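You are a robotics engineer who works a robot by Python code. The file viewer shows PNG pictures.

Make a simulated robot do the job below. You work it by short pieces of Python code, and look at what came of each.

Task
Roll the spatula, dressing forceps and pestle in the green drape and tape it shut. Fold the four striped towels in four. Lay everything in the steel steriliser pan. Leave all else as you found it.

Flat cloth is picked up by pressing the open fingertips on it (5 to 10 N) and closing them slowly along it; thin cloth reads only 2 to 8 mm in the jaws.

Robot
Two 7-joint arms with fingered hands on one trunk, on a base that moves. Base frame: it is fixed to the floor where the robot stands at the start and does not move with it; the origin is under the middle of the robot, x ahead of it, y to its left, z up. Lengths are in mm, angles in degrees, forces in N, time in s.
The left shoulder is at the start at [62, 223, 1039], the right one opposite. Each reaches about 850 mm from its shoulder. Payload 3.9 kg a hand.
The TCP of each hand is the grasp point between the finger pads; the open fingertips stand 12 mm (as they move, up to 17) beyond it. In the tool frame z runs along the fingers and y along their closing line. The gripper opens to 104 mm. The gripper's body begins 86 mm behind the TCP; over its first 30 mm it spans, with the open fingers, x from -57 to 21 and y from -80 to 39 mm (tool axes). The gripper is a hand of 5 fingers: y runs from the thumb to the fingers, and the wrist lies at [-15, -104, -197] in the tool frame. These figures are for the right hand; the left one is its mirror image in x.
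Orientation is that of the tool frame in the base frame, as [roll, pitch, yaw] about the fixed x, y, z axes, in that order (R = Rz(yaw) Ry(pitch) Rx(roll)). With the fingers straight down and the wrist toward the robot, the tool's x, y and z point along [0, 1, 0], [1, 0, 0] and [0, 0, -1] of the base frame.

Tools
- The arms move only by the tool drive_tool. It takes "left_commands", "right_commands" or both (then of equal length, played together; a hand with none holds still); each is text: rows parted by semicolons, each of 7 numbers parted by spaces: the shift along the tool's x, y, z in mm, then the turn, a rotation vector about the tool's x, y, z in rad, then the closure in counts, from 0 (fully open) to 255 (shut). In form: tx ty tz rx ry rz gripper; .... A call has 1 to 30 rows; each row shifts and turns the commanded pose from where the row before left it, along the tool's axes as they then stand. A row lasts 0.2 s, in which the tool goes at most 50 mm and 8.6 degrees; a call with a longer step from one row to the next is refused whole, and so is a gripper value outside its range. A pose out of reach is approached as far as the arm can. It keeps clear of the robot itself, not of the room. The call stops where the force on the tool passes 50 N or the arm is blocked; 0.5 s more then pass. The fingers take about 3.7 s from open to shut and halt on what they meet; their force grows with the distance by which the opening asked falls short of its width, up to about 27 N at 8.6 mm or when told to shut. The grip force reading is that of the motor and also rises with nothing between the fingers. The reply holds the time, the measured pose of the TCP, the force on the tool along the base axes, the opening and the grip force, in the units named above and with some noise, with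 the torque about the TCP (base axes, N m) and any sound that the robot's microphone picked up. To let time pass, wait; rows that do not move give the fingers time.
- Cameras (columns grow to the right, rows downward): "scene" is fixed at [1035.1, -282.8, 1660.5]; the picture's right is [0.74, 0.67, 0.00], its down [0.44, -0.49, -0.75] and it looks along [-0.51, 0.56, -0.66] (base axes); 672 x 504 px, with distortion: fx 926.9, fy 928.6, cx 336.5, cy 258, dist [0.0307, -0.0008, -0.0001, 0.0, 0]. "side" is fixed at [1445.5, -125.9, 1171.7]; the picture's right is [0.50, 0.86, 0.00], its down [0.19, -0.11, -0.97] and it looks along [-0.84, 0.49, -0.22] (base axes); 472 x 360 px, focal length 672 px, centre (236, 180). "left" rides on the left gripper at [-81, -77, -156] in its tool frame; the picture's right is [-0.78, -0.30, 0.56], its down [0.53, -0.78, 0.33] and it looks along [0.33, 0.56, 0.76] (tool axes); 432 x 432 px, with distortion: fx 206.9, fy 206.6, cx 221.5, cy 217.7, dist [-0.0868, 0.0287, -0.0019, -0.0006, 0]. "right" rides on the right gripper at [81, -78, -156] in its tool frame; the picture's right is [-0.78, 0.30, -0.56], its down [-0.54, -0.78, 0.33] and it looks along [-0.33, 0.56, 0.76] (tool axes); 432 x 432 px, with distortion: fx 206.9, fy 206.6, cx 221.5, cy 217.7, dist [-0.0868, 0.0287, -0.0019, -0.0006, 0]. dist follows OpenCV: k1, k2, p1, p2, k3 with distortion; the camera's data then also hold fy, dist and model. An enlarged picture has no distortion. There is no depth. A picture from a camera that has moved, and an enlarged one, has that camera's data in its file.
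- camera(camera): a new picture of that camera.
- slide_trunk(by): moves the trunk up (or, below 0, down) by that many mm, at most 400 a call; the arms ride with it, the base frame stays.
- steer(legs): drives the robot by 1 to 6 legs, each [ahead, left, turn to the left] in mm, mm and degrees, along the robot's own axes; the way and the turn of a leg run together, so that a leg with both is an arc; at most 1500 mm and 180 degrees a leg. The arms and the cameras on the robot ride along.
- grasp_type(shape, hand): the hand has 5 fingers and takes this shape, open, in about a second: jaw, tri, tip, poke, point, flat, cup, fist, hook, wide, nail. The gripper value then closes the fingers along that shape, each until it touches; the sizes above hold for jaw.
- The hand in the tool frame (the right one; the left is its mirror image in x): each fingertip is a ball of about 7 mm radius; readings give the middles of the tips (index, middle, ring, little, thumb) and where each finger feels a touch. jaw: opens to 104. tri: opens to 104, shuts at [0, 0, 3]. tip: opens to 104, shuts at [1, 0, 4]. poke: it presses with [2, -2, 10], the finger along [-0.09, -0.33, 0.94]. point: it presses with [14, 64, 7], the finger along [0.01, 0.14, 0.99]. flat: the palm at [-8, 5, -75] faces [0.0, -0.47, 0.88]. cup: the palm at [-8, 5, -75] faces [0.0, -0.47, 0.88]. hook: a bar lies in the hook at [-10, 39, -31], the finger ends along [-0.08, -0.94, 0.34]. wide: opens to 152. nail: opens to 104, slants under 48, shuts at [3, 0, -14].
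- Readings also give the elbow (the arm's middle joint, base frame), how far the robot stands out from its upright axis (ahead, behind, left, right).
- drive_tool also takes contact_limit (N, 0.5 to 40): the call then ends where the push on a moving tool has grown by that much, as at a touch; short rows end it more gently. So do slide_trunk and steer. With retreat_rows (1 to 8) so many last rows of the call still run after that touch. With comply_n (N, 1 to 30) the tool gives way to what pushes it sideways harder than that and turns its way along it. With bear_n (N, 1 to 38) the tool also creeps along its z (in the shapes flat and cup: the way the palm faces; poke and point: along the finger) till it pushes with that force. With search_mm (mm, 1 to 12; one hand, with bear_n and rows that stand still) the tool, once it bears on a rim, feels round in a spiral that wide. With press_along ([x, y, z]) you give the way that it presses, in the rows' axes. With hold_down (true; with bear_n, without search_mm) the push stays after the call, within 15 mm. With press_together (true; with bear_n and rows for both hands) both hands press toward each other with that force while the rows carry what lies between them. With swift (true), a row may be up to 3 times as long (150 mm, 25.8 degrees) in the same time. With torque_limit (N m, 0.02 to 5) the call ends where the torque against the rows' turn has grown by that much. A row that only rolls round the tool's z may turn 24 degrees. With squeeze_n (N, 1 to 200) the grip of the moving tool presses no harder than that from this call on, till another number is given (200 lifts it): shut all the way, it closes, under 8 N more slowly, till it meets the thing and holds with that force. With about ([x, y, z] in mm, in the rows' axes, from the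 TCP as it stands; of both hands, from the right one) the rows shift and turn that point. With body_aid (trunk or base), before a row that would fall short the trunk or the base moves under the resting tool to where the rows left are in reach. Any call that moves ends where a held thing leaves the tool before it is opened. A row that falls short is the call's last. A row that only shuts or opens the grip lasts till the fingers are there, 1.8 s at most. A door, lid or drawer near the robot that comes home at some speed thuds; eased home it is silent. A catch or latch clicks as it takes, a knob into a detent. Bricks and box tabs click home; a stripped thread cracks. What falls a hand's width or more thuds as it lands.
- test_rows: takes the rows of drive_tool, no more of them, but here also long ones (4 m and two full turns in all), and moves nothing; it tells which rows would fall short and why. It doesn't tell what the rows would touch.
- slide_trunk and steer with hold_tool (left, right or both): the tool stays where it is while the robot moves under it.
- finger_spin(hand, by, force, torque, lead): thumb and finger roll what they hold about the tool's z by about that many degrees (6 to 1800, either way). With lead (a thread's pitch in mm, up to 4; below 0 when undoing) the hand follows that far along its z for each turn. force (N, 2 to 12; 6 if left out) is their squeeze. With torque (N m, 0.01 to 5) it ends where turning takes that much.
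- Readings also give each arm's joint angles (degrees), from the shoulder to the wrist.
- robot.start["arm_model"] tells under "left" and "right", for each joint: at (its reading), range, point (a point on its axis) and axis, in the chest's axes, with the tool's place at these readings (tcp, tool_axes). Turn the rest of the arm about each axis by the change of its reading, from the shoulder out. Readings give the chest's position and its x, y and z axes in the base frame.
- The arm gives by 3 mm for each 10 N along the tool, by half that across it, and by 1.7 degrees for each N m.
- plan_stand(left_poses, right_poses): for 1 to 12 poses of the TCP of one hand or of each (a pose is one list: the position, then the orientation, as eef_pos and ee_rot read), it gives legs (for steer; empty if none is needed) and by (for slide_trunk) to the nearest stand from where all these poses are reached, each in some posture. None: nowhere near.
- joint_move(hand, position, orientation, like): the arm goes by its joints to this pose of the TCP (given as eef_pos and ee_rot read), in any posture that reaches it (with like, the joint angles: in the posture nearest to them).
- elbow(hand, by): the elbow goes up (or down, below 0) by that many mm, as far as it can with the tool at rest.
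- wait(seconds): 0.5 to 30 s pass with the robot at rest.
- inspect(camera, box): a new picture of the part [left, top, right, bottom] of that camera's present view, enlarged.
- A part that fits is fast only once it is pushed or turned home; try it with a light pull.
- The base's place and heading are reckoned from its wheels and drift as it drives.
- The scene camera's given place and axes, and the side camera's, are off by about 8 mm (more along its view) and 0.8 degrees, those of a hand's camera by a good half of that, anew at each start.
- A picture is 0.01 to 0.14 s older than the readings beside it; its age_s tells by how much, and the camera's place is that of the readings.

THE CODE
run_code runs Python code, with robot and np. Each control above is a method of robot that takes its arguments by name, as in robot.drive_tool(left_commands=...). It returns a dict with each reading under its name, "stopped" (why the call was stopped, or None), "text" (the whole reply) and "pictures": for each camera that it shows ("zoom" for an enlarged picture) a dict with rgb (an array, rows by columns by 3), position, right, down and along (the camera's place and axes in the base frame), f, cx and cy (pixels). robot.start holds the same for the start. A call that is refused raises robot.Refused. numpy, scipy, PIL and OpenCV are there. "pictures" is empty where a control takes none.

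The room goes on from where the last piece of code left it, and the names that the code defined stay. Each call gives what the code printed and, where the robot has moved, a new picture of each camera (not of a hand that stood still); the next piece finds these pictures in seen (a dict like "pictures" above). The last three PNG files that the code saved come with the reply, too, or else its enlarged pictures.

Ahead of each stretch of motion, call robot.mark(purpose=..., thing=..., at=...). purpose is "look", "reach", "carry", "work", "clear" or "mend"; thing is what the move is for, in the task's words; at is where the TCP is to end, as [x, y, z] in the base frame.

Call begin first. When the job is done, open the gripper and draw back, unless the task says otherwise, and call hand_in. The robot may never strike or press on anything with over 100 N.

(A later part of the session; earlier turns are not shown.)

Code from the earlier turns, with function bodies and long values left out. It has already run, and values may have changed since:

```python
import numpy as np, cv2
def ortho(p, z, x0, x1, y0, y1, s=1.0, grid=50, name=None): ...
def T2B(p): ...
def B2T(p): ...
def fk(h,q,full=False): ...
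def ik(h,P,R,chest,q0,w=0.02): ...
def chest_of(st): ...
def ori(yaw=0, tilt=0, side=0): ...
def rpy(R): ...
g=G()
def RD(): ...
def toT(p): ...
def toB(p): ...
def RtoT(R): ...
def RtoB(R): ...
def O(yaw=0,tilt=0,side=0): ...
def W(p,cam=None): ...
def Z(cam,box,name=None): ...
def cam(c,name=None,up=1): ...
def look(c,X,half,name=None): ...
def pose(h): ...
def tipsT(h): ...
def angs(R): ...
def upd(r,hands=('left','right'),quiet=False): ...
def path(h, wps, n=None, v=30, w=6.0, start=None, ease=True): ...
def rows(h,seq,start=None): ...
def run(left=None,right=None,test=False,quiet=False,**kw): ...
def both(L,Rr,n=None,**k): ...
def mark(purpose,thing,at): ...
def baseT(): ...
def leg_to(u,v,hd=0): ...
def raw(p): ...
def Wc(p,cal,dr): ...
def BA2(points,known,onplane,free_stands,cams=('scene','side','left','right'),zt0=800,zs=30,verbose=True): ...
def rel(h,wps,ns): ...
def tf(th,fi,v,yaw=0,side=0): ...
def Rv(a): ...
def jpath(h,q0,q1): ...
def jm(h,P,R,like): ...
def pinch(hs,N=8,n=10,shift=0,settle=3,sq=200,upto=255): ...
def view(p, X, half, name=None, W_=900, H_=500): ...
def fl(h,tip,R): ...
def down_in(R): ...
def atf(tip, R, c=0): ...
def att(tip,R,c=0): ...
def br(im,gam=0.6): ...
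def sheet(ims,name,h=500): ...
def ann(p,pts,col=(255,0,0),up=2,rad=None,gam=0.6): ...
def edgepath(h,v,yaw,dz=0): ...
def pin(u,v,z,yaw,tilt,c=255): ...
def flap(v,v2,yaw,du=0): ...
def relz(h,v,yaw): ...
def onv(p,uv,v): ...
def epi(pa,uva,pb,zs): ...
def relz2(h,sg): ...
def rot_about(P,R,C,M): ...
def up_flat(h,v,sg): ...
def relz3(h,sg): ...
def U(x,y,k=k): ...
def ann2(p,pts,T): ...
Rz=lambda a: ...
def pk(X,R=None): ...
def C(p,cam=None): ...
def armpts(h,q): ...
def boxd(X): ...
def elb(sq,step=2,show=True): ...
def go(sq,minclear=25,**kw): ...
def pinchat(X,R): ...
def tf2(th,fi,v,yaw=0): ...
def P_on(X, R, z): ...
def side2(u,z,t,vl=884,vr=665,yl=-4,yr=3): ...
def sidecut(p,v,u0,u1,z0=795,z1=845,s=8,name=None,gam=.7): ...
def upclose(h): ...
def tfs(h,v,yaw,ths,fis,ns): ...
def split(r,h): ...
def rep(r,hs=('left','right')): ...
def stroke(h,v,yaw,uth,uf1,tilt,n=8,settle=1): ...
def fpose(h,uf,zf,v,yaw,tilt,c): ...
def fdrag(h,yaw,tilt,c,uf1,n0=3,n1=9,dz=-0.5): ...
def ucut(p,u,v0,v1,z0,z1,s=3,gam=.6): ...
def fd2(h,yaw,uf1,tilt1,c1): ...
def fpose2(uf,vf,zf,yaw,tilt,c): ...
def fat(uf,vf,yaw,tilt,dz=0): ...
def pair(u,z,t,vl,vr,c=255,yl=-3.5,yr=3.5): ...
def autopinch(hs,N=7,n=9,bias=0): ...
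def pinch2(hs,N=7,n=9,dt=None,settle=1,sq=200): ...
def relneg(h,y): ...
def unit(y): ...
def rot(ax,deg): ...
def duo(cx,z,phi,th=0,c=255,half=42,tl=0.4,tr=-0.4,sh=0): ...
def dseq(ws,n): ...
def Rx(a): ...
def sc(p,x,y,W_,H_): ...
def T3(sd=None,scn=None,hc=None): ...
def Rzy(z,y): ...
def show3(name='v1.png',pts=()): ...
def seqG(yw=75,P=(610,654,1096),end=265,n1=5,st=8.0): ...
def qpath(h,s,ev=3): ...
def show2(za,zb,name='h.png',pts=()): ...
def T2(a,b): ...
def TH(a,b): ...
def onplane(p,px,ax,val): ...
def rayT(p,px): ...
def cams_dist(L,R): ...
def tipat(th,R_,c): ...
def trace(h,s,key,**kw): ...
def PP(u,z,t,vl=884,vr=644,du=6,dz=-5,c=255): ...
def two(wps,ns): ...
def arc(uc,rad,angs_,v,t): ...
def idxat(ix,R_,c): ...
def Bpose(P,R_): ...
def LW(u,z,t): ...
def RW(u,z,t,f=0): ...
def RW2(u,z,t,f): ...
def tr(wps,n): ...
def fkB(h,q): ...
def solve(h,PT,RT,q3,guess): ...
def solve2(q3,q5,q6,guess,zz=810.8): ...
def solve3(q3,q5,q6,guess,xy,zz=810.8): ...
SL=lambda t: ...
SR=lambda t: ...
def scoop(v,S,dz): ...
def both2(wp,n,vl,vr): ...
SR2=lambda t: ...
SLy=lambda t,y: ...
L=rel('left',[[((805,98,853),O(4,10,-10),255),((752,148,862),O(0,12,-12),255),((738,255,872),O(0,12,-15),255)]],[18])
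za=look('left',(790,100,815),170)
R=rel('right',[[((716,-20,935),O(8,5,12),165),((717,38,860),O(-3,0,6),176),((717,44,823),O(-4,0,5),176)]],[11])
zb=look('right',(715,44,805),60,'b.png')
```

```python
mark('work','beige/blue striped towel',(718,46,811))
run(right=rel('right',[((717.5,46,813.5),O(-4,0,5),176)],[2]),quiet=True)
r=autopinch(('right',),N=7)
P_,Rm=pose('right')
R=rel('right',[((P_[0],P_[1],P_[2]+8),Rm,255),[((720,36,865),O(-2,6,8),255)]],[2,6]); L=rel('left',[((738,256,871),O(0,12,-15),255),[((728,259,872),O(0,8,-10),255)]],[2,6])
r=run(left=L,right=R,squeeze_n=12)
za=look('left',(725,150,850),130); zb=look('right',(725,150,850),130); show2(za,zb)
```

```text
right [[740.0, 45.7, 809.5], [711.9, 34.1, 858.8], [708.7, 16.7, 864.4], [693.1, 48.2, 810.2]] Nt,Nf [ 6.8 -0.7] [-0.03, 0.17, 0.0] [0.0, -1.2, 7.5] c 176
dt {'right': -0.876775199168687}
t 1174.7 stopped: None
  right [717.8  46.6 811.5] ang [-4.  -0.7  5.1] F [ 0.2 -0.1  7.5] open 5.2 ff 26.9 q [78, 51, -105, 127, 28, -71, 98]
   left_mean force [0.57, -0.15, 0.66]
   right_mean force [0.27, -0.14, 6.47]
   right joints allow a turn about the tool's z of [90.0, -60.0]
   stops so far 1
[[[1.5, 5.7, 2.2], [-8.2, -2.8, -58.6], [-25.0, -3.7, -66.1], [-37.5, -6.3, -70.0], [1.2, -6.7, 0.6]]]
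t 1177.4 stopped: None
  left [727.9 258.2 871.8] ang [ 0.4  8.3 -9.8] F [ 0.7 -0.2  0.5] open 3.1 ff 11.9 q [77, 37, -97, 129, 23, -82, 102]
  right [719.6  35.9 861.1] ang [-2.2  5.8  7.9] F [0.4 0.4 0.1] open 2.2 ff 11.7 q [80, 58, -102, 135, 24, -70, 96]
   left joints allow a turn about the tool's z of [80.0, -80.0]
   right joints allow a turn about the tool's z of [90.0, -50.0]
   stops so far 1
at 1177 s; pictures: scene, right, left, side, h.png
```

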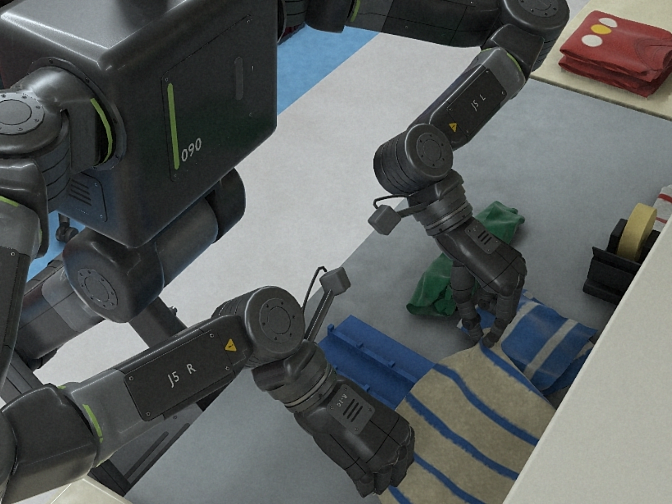

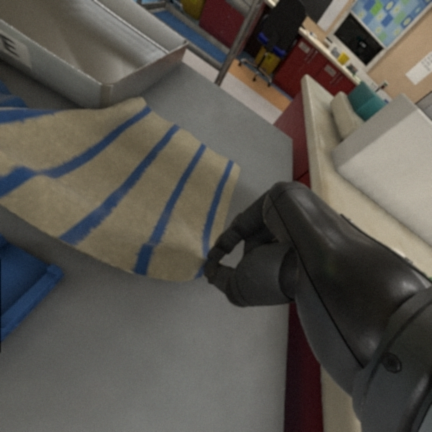

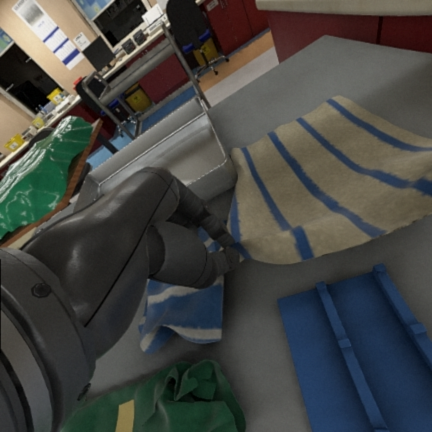

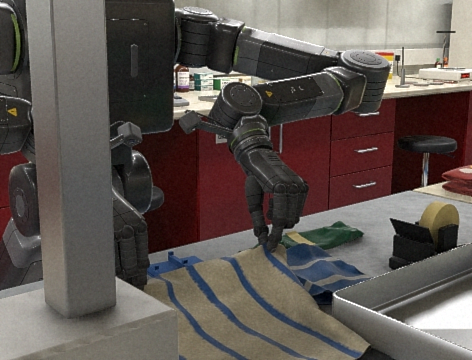

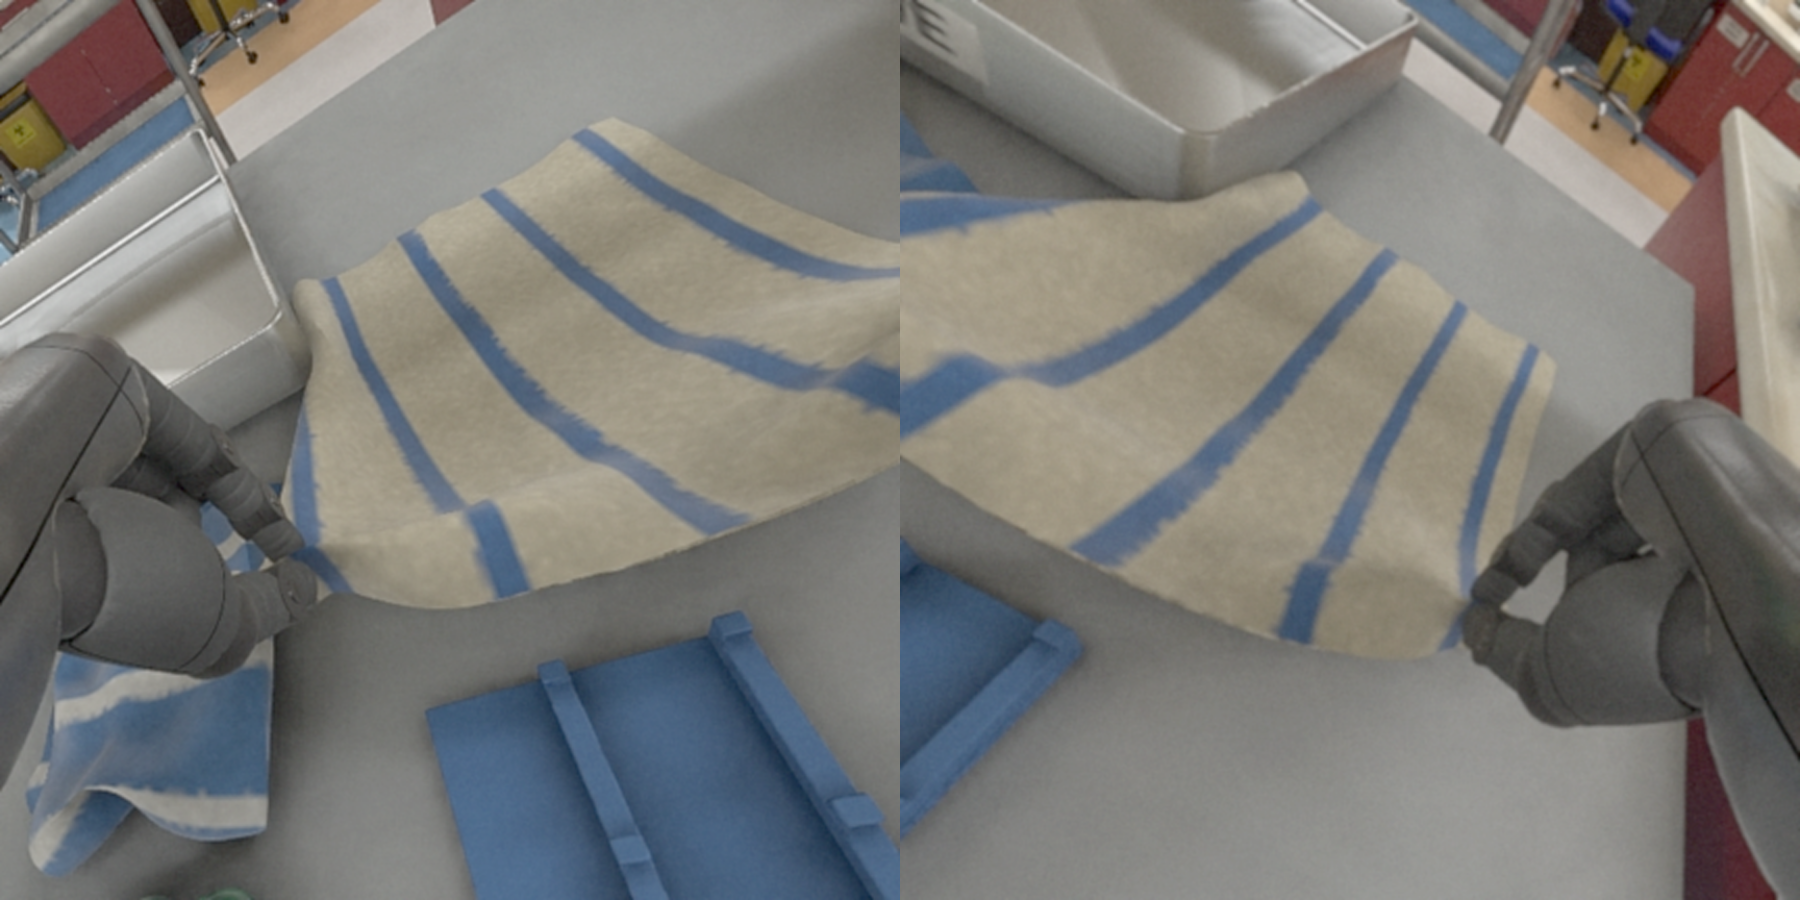

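```python
L=rel('left',[[((738,250,940),O(0,6,-8),255),((752,243,1030),O(0,4,-6),255),((755,243,1115),O(0,4,-5),255)]],[18])
R=rel('right',[[((738,22,938),O(0,6,8),255),((752,13,1030),O(0,4,6),255),((755,13,1115),O(0,4,5),255)]],[18])
print(cams_dist(L,R))
mark('carry','beige/blue striped towel',(755,13,1115))
r=go({'left':L,'right':R},minclear=-30)
z2=look('side',(755,130,980),190,'b.png'); pl=cam('left','c.png',2)
```

```text
96.0
left arm clearance 167 at row 0 [ 578.  606. 1033.] | end elbow [ 592.  575. 1295.] q [121.  31. -93. 116.  76. -82.  89.] ikerr 0.0
right arm clearance 67 at row 0 [ 491. -287. 1038.] | end elbow [ 516. -287. 1229.] q [115.  57. -85. 123.  77. -83.  69.] ikerr 0.0
t 1181.4 stopped: None
  left [ 755.6  243.2 1114.6] ang [-0.3  4.  -5.4] F [ 0.3 -0.8  0.2] open 3.1 ff 12.5 q [106, 29, -75, 116, 68, -96, 85]
  right [ 755.9   12.7 1115. ] ang [0.5 3.8 5.3] F [0.8 0.3 0.1] open 2.2 ff 12.2 q [114, 58, -84, 123, 77, -83, 68]
   left joints allow a turn about the tool's z of [220.0, -130.0]
   right joints allow a turn about the tool's z of [140.0, -210.0]
   stops so far 1
at 1182 s; pictures: scene, right, left, side, b.png, c.png
```

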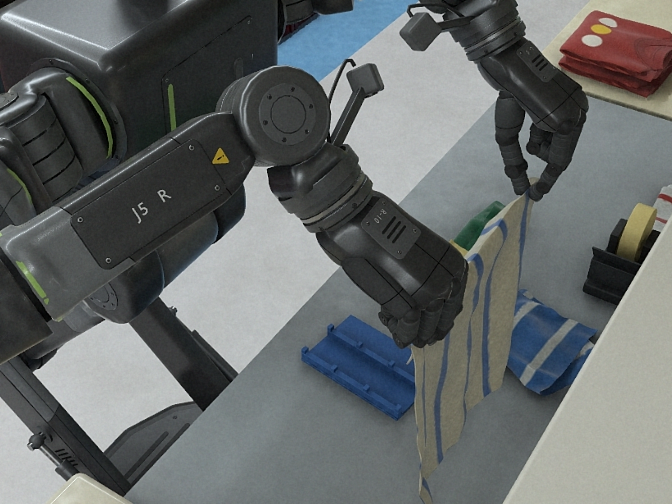

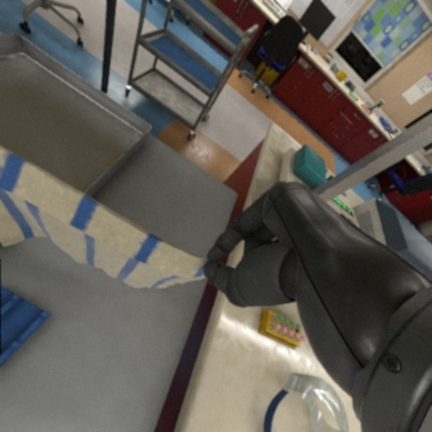

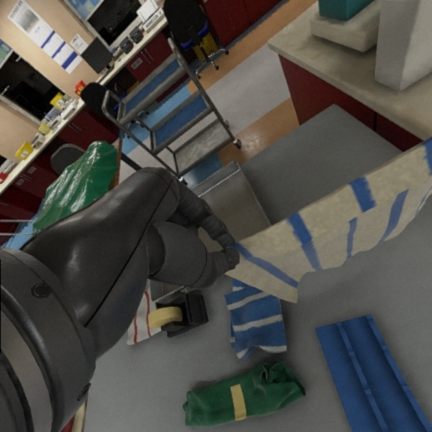

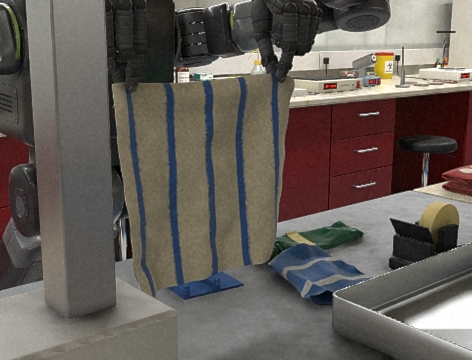

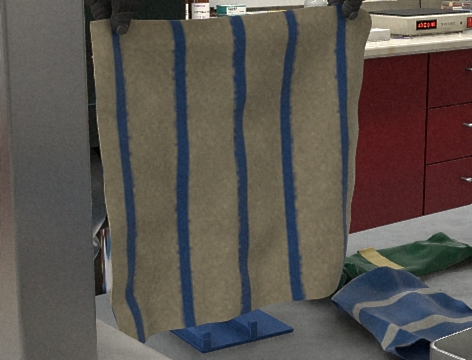

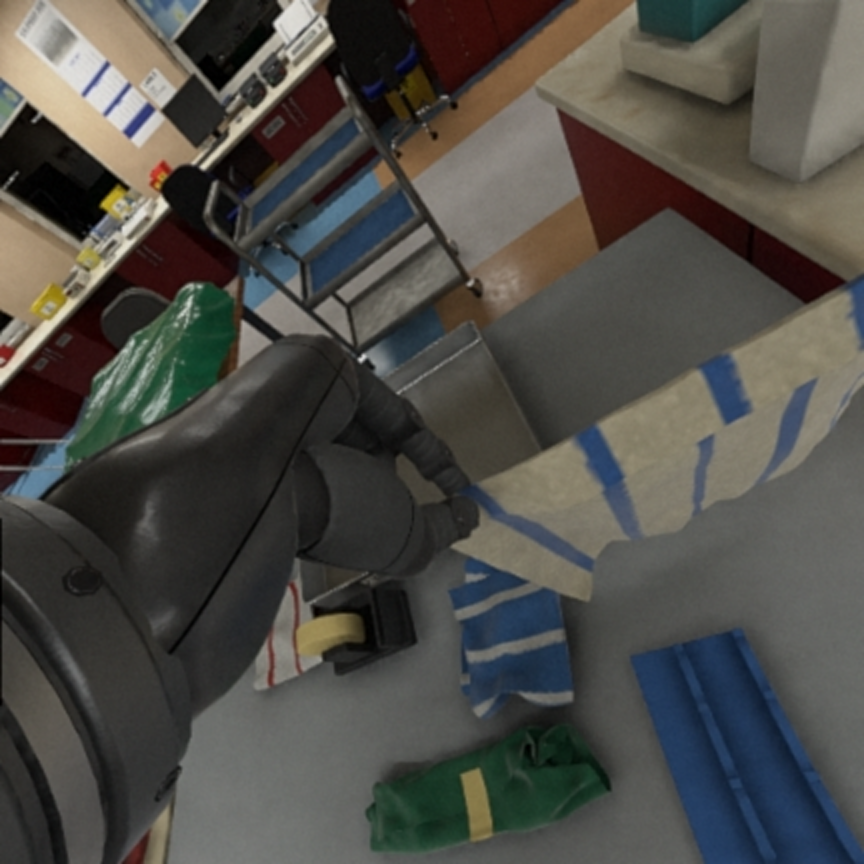

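```python
mark('carry','beige/blue striped towel',(578,560,1115))
upd(robot.steer(legs=[leg_to(140,752,0)])); print(baseT())
z1=look('scene',(590,690,950),260,'a.png'); z2=look('side',(590,690,980),200,'b.png'); pl=cam('left','c.png',2)
```

```text
t 1186.0 stopped: None
  left [ 587.1  787.  1115.1] ang [-0.6  3.9 -5.2] F [ 0.2 -0.4  0.3] open 3.1 ff 11.9 q [106, 29, -75, 116, 69, -96, 85]
  right [ 586.5  556.3 1115.3] ang [0.1 3.9 5.2] F [0.2 0.5 0.3] open 2.2 ff 12.1 q [114, 58, -84, 123, 77, -83, 68]
   stops so far 1
(array([141.1, 742.9]), np.float64(-0.10169554643485507))
at 1187 s; pictures: scene, right, left, side, a.png, b.png, c.png
```

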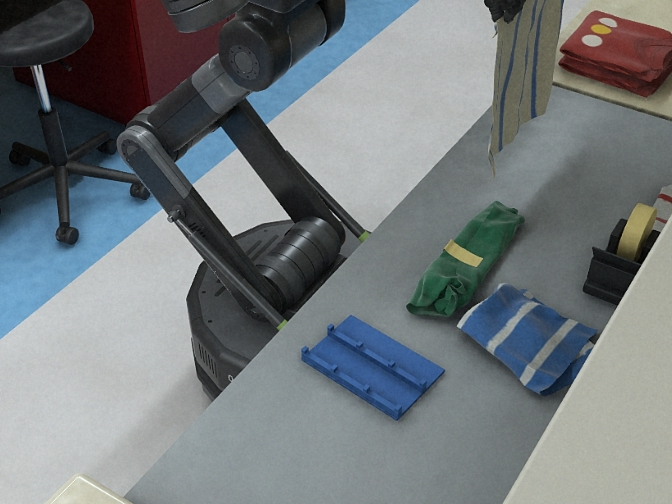

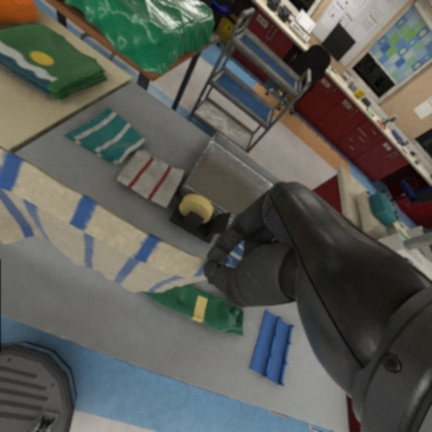

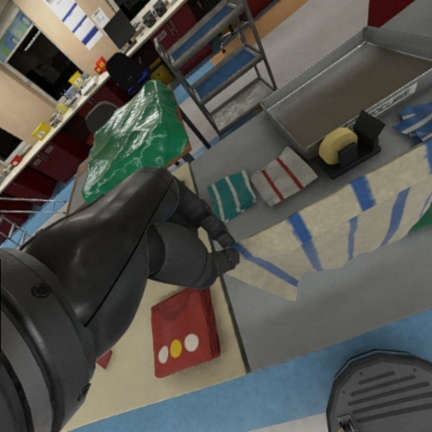

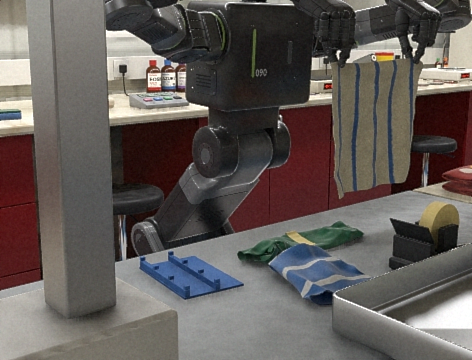

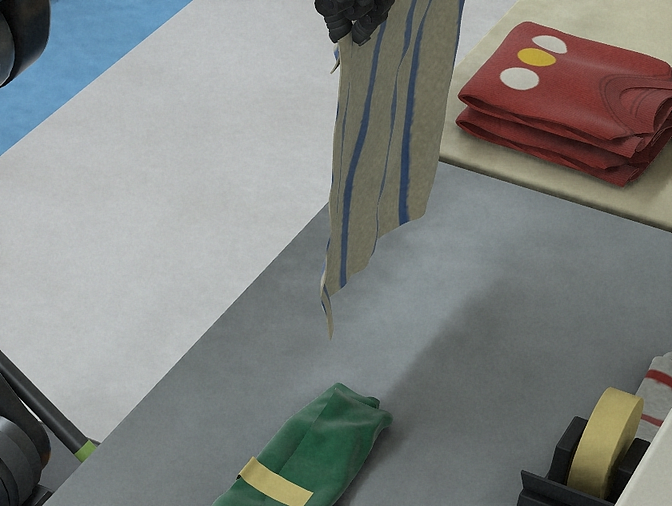

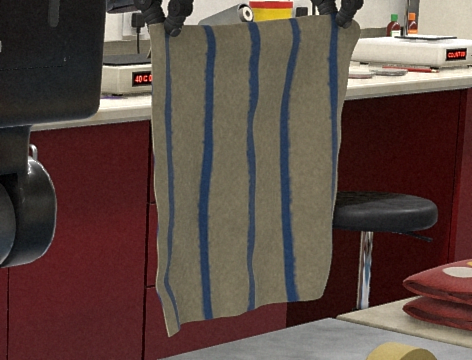

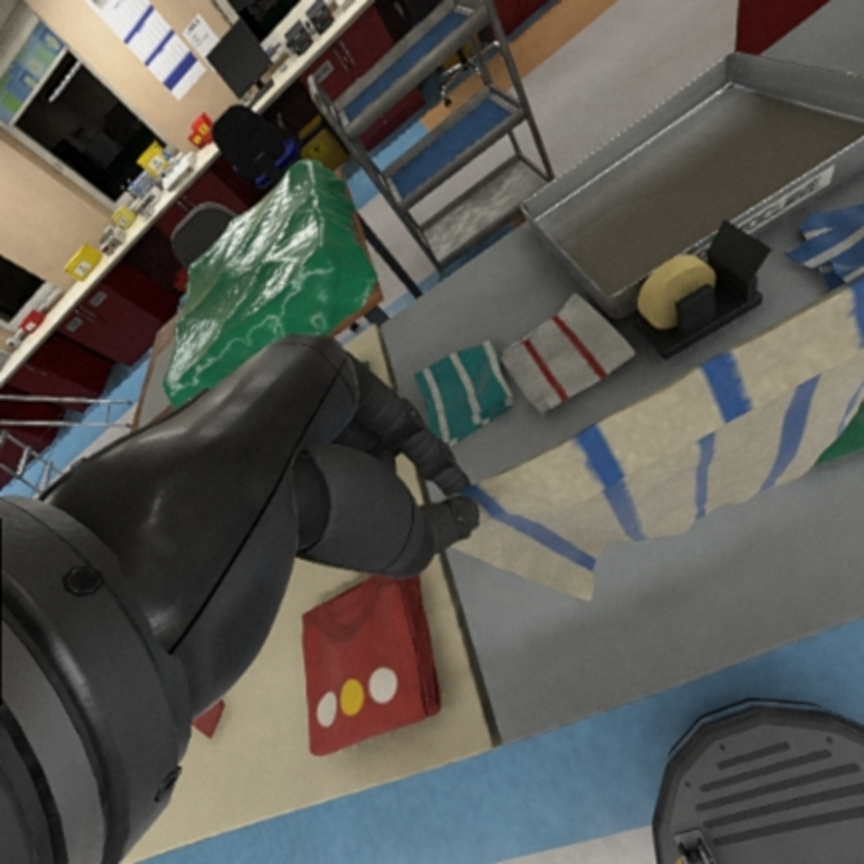

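```python
pan_l=look('left',(1000,420,830),270); pan_r=look('right',(1000,420,830),270)
def HB(u,zz,t,vc=765,hw=115.5,s=5,c=255): return ((u,vc+hw,zz),O(0,t,-s),c),((u,vc-hw,zz),O(0,t,s),c)
sq=two([[HB(700,1112,4,735),HB(775,1098,4,762),HB(795,1078,4)],[HB(765,1055,6),HB(705,1030,8),HB(650,985,10),HB(605,938,10),HB(582,918,8)]],[11,13])
print(cams_dist(sq['left'],sq['right']))
mark('work','beige/blue striped towel',(582,650,918))
r=go(sq,minclear=20)
z1=look('scene',(680,760,830),210,'b.png'); ortho(z1,802.5,540,820,590,940,s=2.6,grid=50,name='a.png'); pl=cam('left','c.png',2)
```

```text
97.0
left arm clearance 241 at row 23 [ 384. 1208. 1092.] | end elbow [ 384. 1208. 1092.] q [ 76.  50. -84. 132.  33. -81.  85.] ikerr 0.0
right arm clearance 242 at row 23 [ 417.  316. 1101.] | end elbow [ 417.  316. 1101.] q [ 81.  42. -89. 130.  33. -84.  91.] ikerr 0.0
t 1193.6 stopped: None
  left [582.3 881.2 918.3] ang [ 0.2  8.1 -4.9] F [ 0.9 -0.2  0.9] open 2.9 ff 12.0 q [79, 50, -88, 132, 33, -80, 88]
  right [582.4 649.8 917.8] ang [0.  8.2 4.8] F [0.8 0.5 0.3] open 2.2 ff 11.9 q [91, 42, -101, 130, 35, -79, 98]
   left joints allow a turn about the tool's z of [240.0, -90.0]
   right joints allow a turn about the tool's z of [80.0, -60.0]
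   stops so far 1
at 1194 s; pictures: scene, right, left, side, b.png, a.png, c.png
```

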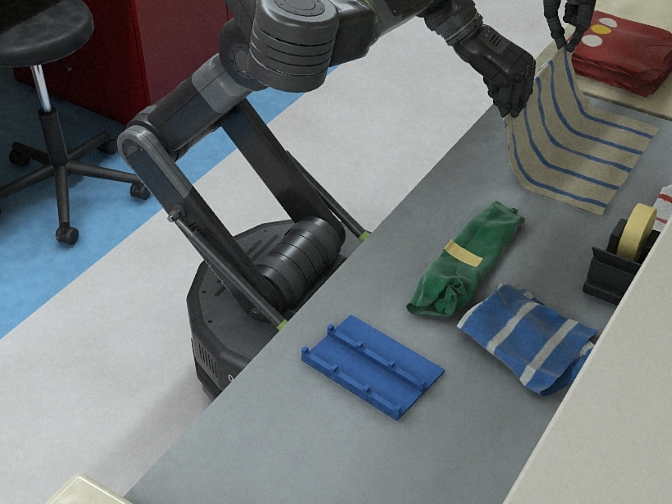

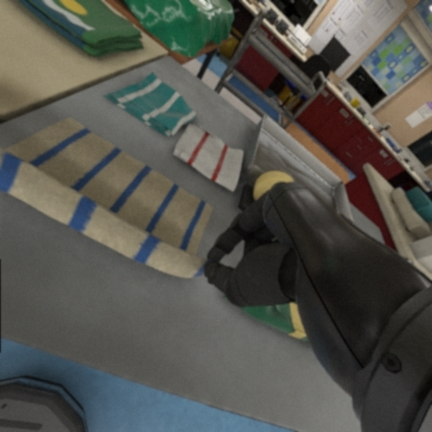

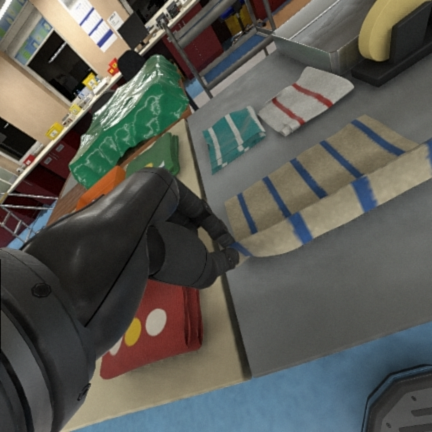

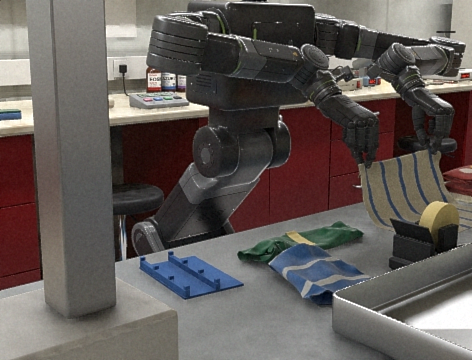

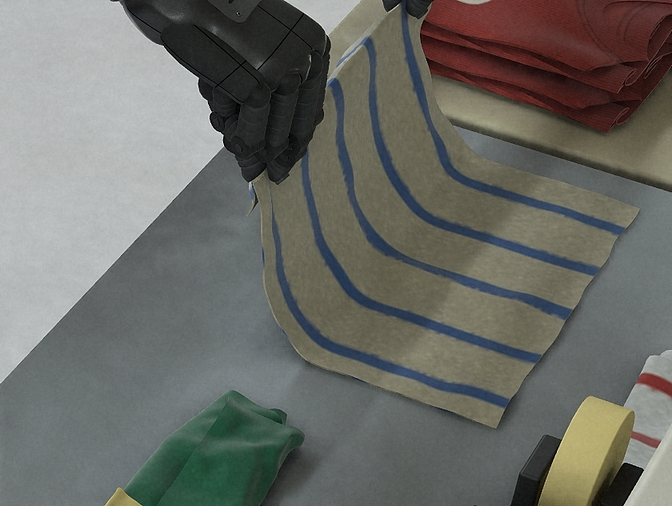

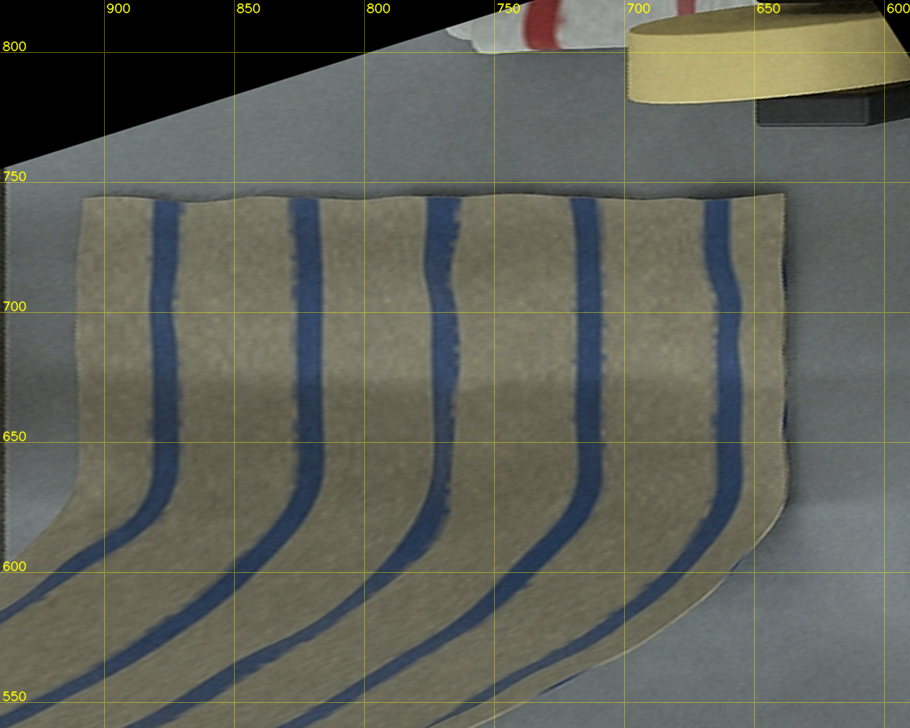

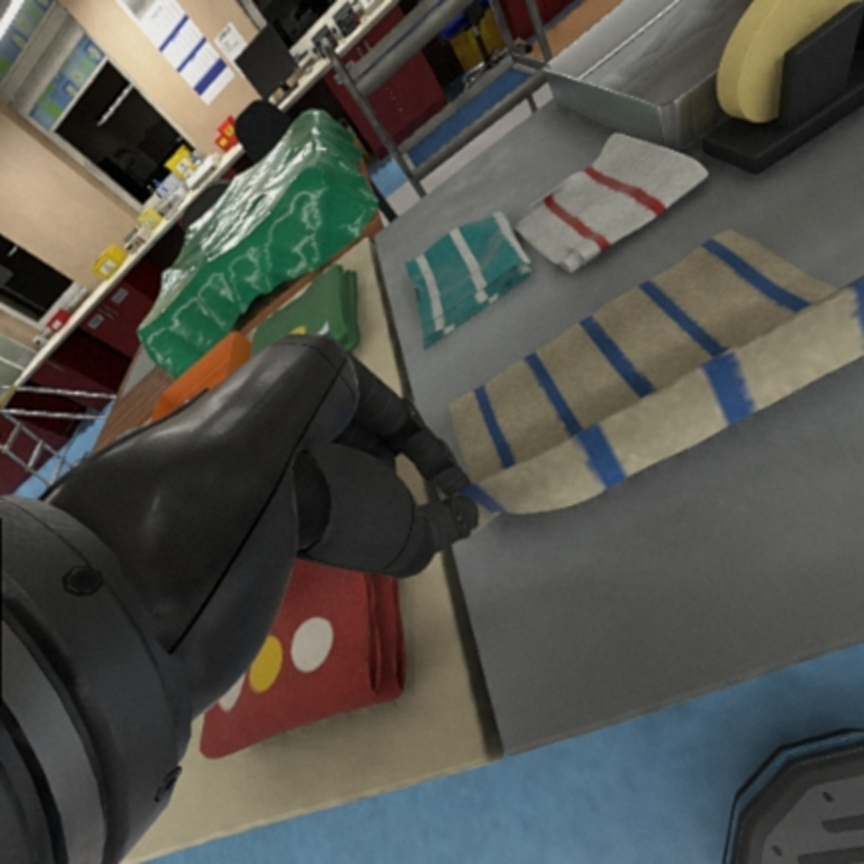

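```python
sq=two([[HB(589,896,2,768,s=4),HB(616,882,-10,771,s=4),HB(651,861,-22,773,s=4),HB(681,840,-31,773,s=4),HB(700,827,-35,773,s=4)]],[15])
print(cams_dist(sq['left'],sq['right']))
mark('work','beige/blue striped towel',(700,657,827))
r=go(sq,minclear=20)
z1=look('scene',(680,760,820),190,'b.png'); za=look('left',(690,850,810),110); zb=look('right',(690,690,810),110); show2(za,zb)
```

```text
91.0
left arm clearance 197 at row 14 [ 727.  917. 1047.] | end elbow [ 472. 1076. 1089.] q [ 80.  22. -86.  58.  82. -79.  38.] ikerr 0.0
right arm clearance 197 at row 14 [ 727.  629. 1047.] | end elbow [ 481.  456. 1087.] q [ 81.  15. -87.  54.  81. -79.  41.] ikerr 0.0
t 1197.7 stopped: None
  left [700.  887.3 826.5] ang [ -0.  -34.9  -4.3] F [ 0.5 -0.6  1.4] open 2.8 ff 11.6 q [80, 23, -85, 59, 81, -80, 39]
  right [700.  657.2 827.2] ang [  0.1 -34.9   4.1] F [ 0.5 -0.4  0.3] open 2.5 ff 12.0 q [84, 16, -94, 56, 88, -76, 42]
   left joints allow a turn about the tool's z of [60.0, -60.0]
   right joints allow a turn about the tool's z of [50.0, -60.0]
   stops so far 1
at 1198 s; pictures: scene, right, left, side, b.png, h.png
```

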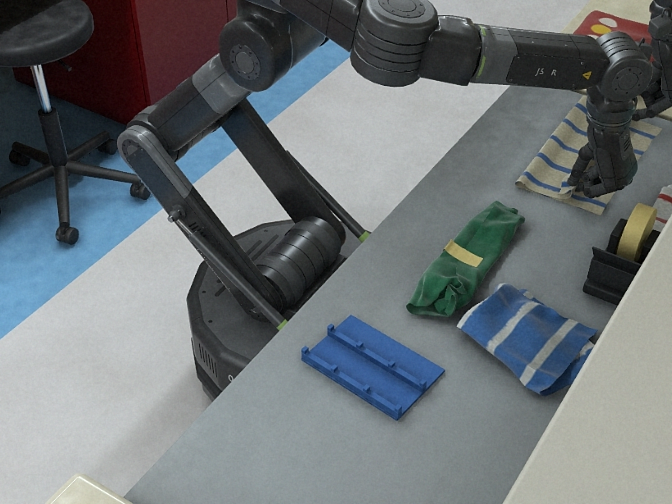

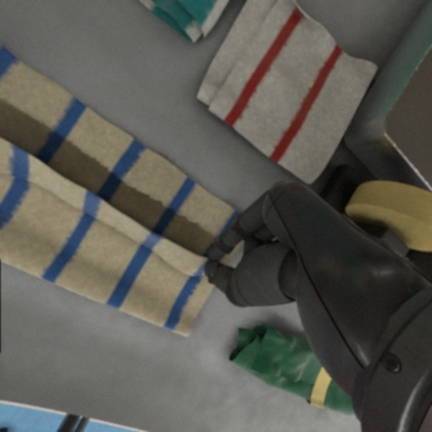

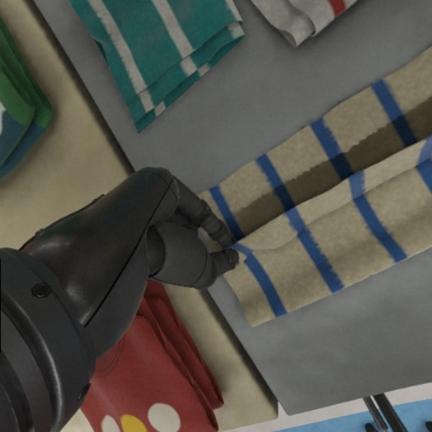

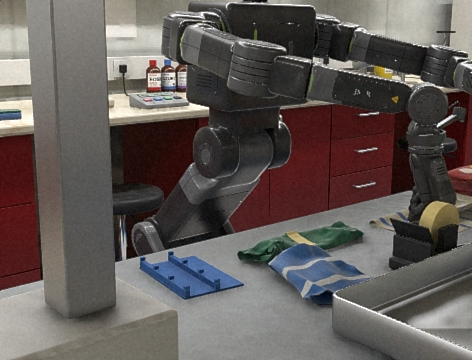

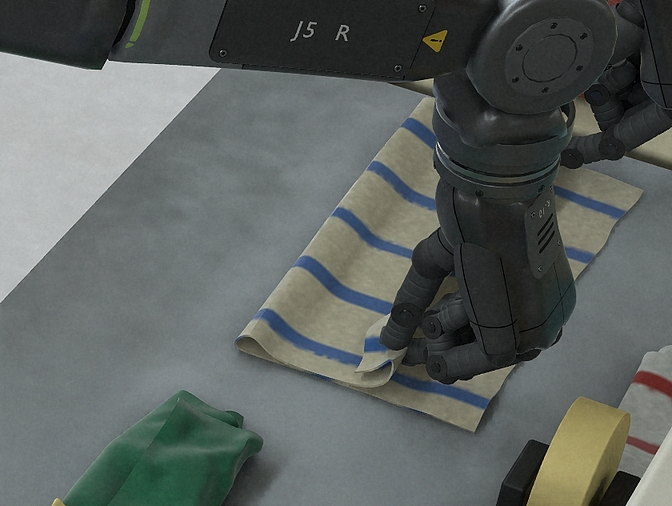

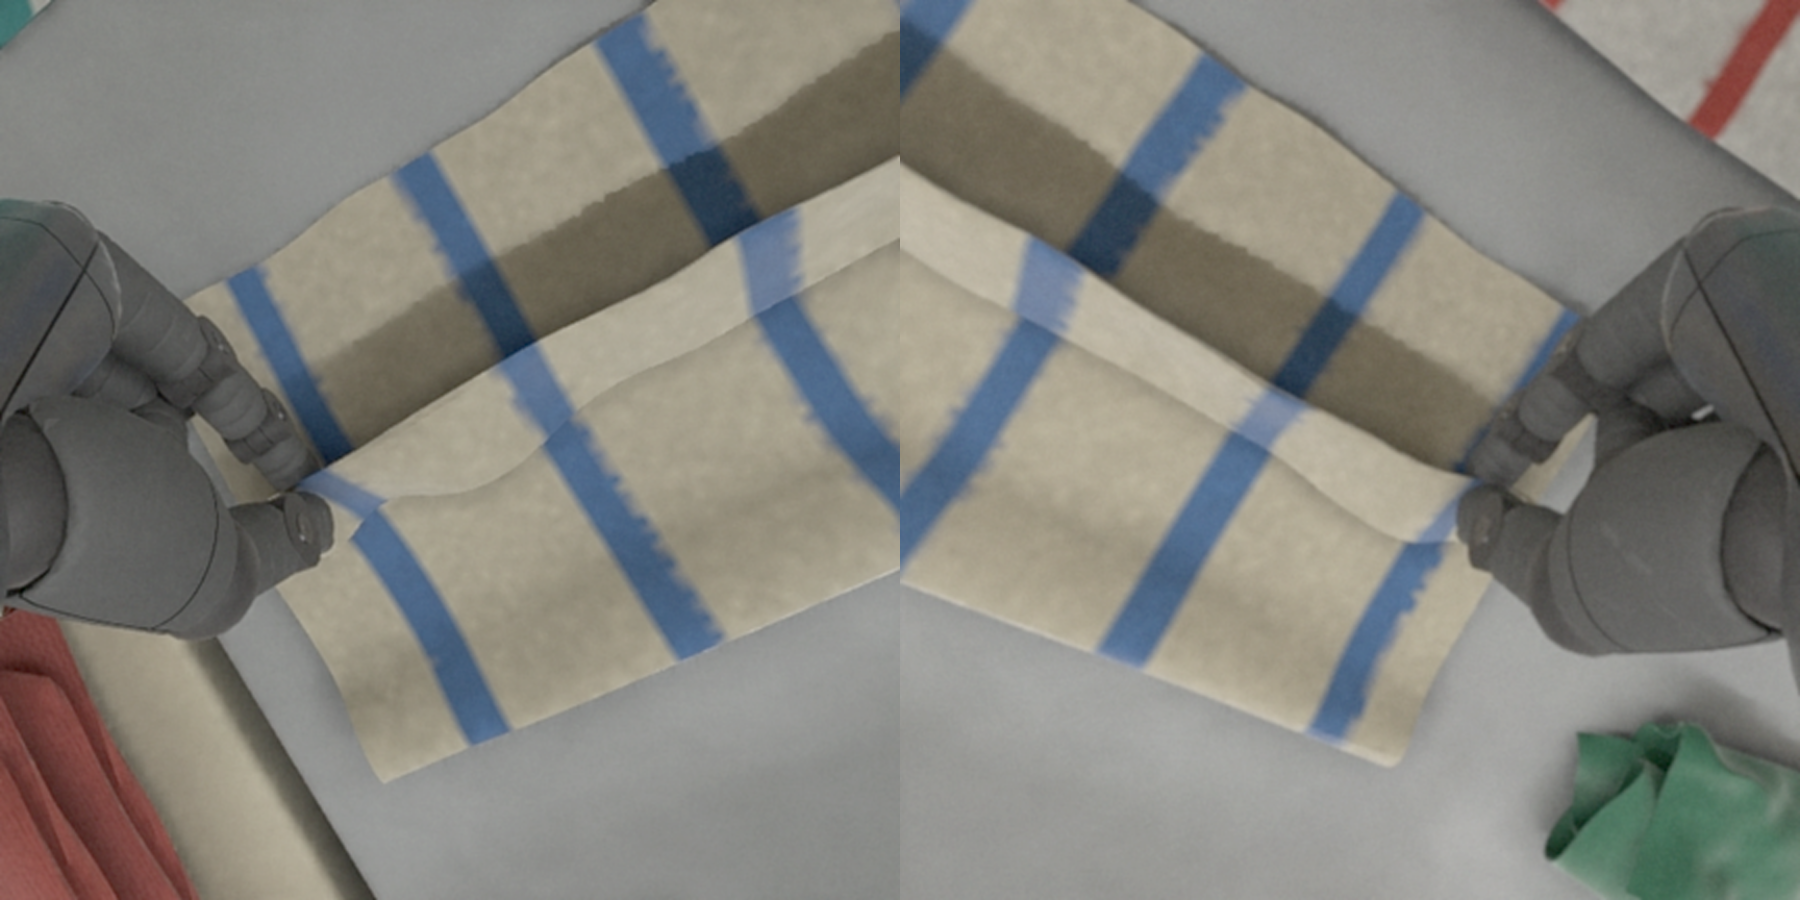

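```python
T2((622,28),(1222,70)); T2((768,220),(1058,250)); T2((775,308),(1038,325))
print(np.round(onplane(za,sc(za,700,650,900,900),2,811)),np.round(onplane(zb,sc(zb,220,660,900,900),2,811)))
ortho(z1,803,560,800,590,940,s=2.6,grid=50,name='a.png')
```

```text
[750.8 763.6 811.8] [0.5 0.5]
[700.  766.8 833. ] [0.2 0.2]
[678.5 767.8 811.1] [0.2 0.2]
[613. 822. 811.] [613. 713. 811.]
at 1198 s; pictures: a.png
```

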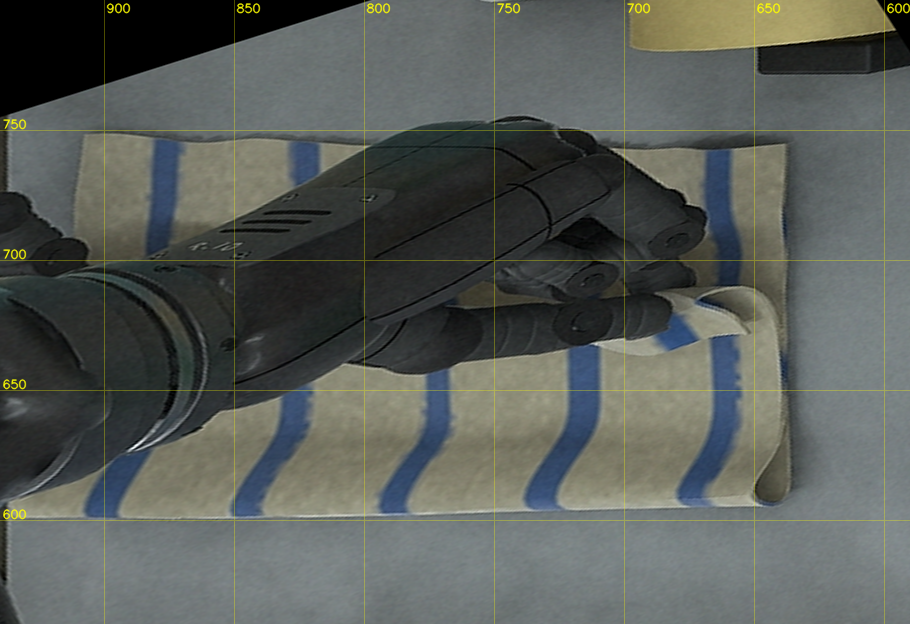

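```python
print(np.round(tipsT('left')[[0,4]]),np.round(tipsT('right')[[0,4]]))
def strk(v,s): return [[tipat((692,v,828),O(0,-26,s),222)],[tipat((700,v,825),O(0,-14,s),205),tipat((722,v,821),O(0,-2,s),190),tipat((748,v,819),O(0,6,s),190),tipat((758,v,835),O(0,8,s),190),tipat((735,v,890),O(0,10,s),170),tipat((680,v,935),O(0,10,s),150)]]
L=rel('left',strk(887,-4),[3,19]); R=rel('right',strk(659,3),[3,19])
print(cams_dist(L,R)); c=elb({'left':L,'right':R})
def run2(L,R,**kw):
    for k in range(5):
        r=run(left=L,right=R,**kw)
        if not(r['stopped'] and 'left the tool' in r['stopped']): break
        Pq=pose('left')[0]; i=int(np.argmin([np.linalg.norm(x[0]-Pq) for x in L[:8]]))+1; g.grip['left']=L[i-1][2]; g.grip['right']=R[i-1][2]; L=L[i:];R=R[i:]
        if not L: break
    return r
mark('clear','beige/blue striped towel',tuple(R[-1][0]))
r=run2(L,R)
z1=look('scene',(680,760,820),190,'b.png'); za=look('left',(690,800,810),150); zb=look('right',(690,740,810),150); show2(za,zb)
```

```text
[[704. 883. 819.]
 [693. 886. 828.]] [[704. 660. 820.]
 [695. 658. 828.]]
86.0
left arm clearance 148 at row 12 [ 421. 1121. 1005.] | end elbow [ 418. 1177. 1094.] q [ 78.  43. -78. 107.  39. -72.  70.] ikerr 0.0
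right arm clearance 146 at row 12 [ 440.  410. 1008.] | end elbow [ 448.  357. 1104.] q [ 83.  34. -83. 105.  38. -75.  75.] ikerr 0.0
t 1203.5 stopped: None
  left [707.8 886.3 943.4] ang [-0.5  9.9 -3.8] F [ 0.4 -0.1  0.3] open 42.6 ff 0.1 q [86, 43, -87, 107, 41, -68, 74]
  right [706.7 658.8 942.3] ang [0.  9.7 2.9] F [0.7 0.3 0.2] open 42.1 ff 0.1 q [96, 34, -100, 105, 43, -68, 84]
   left joints allow a turn about the tool's z of [200.0, -120.0]
   right joints allow a turn about the tool's z of [120.0, -50.0]
   stops so far 1
at 1204 s; pictures: scene, right, left, side, b.png, h.png
```

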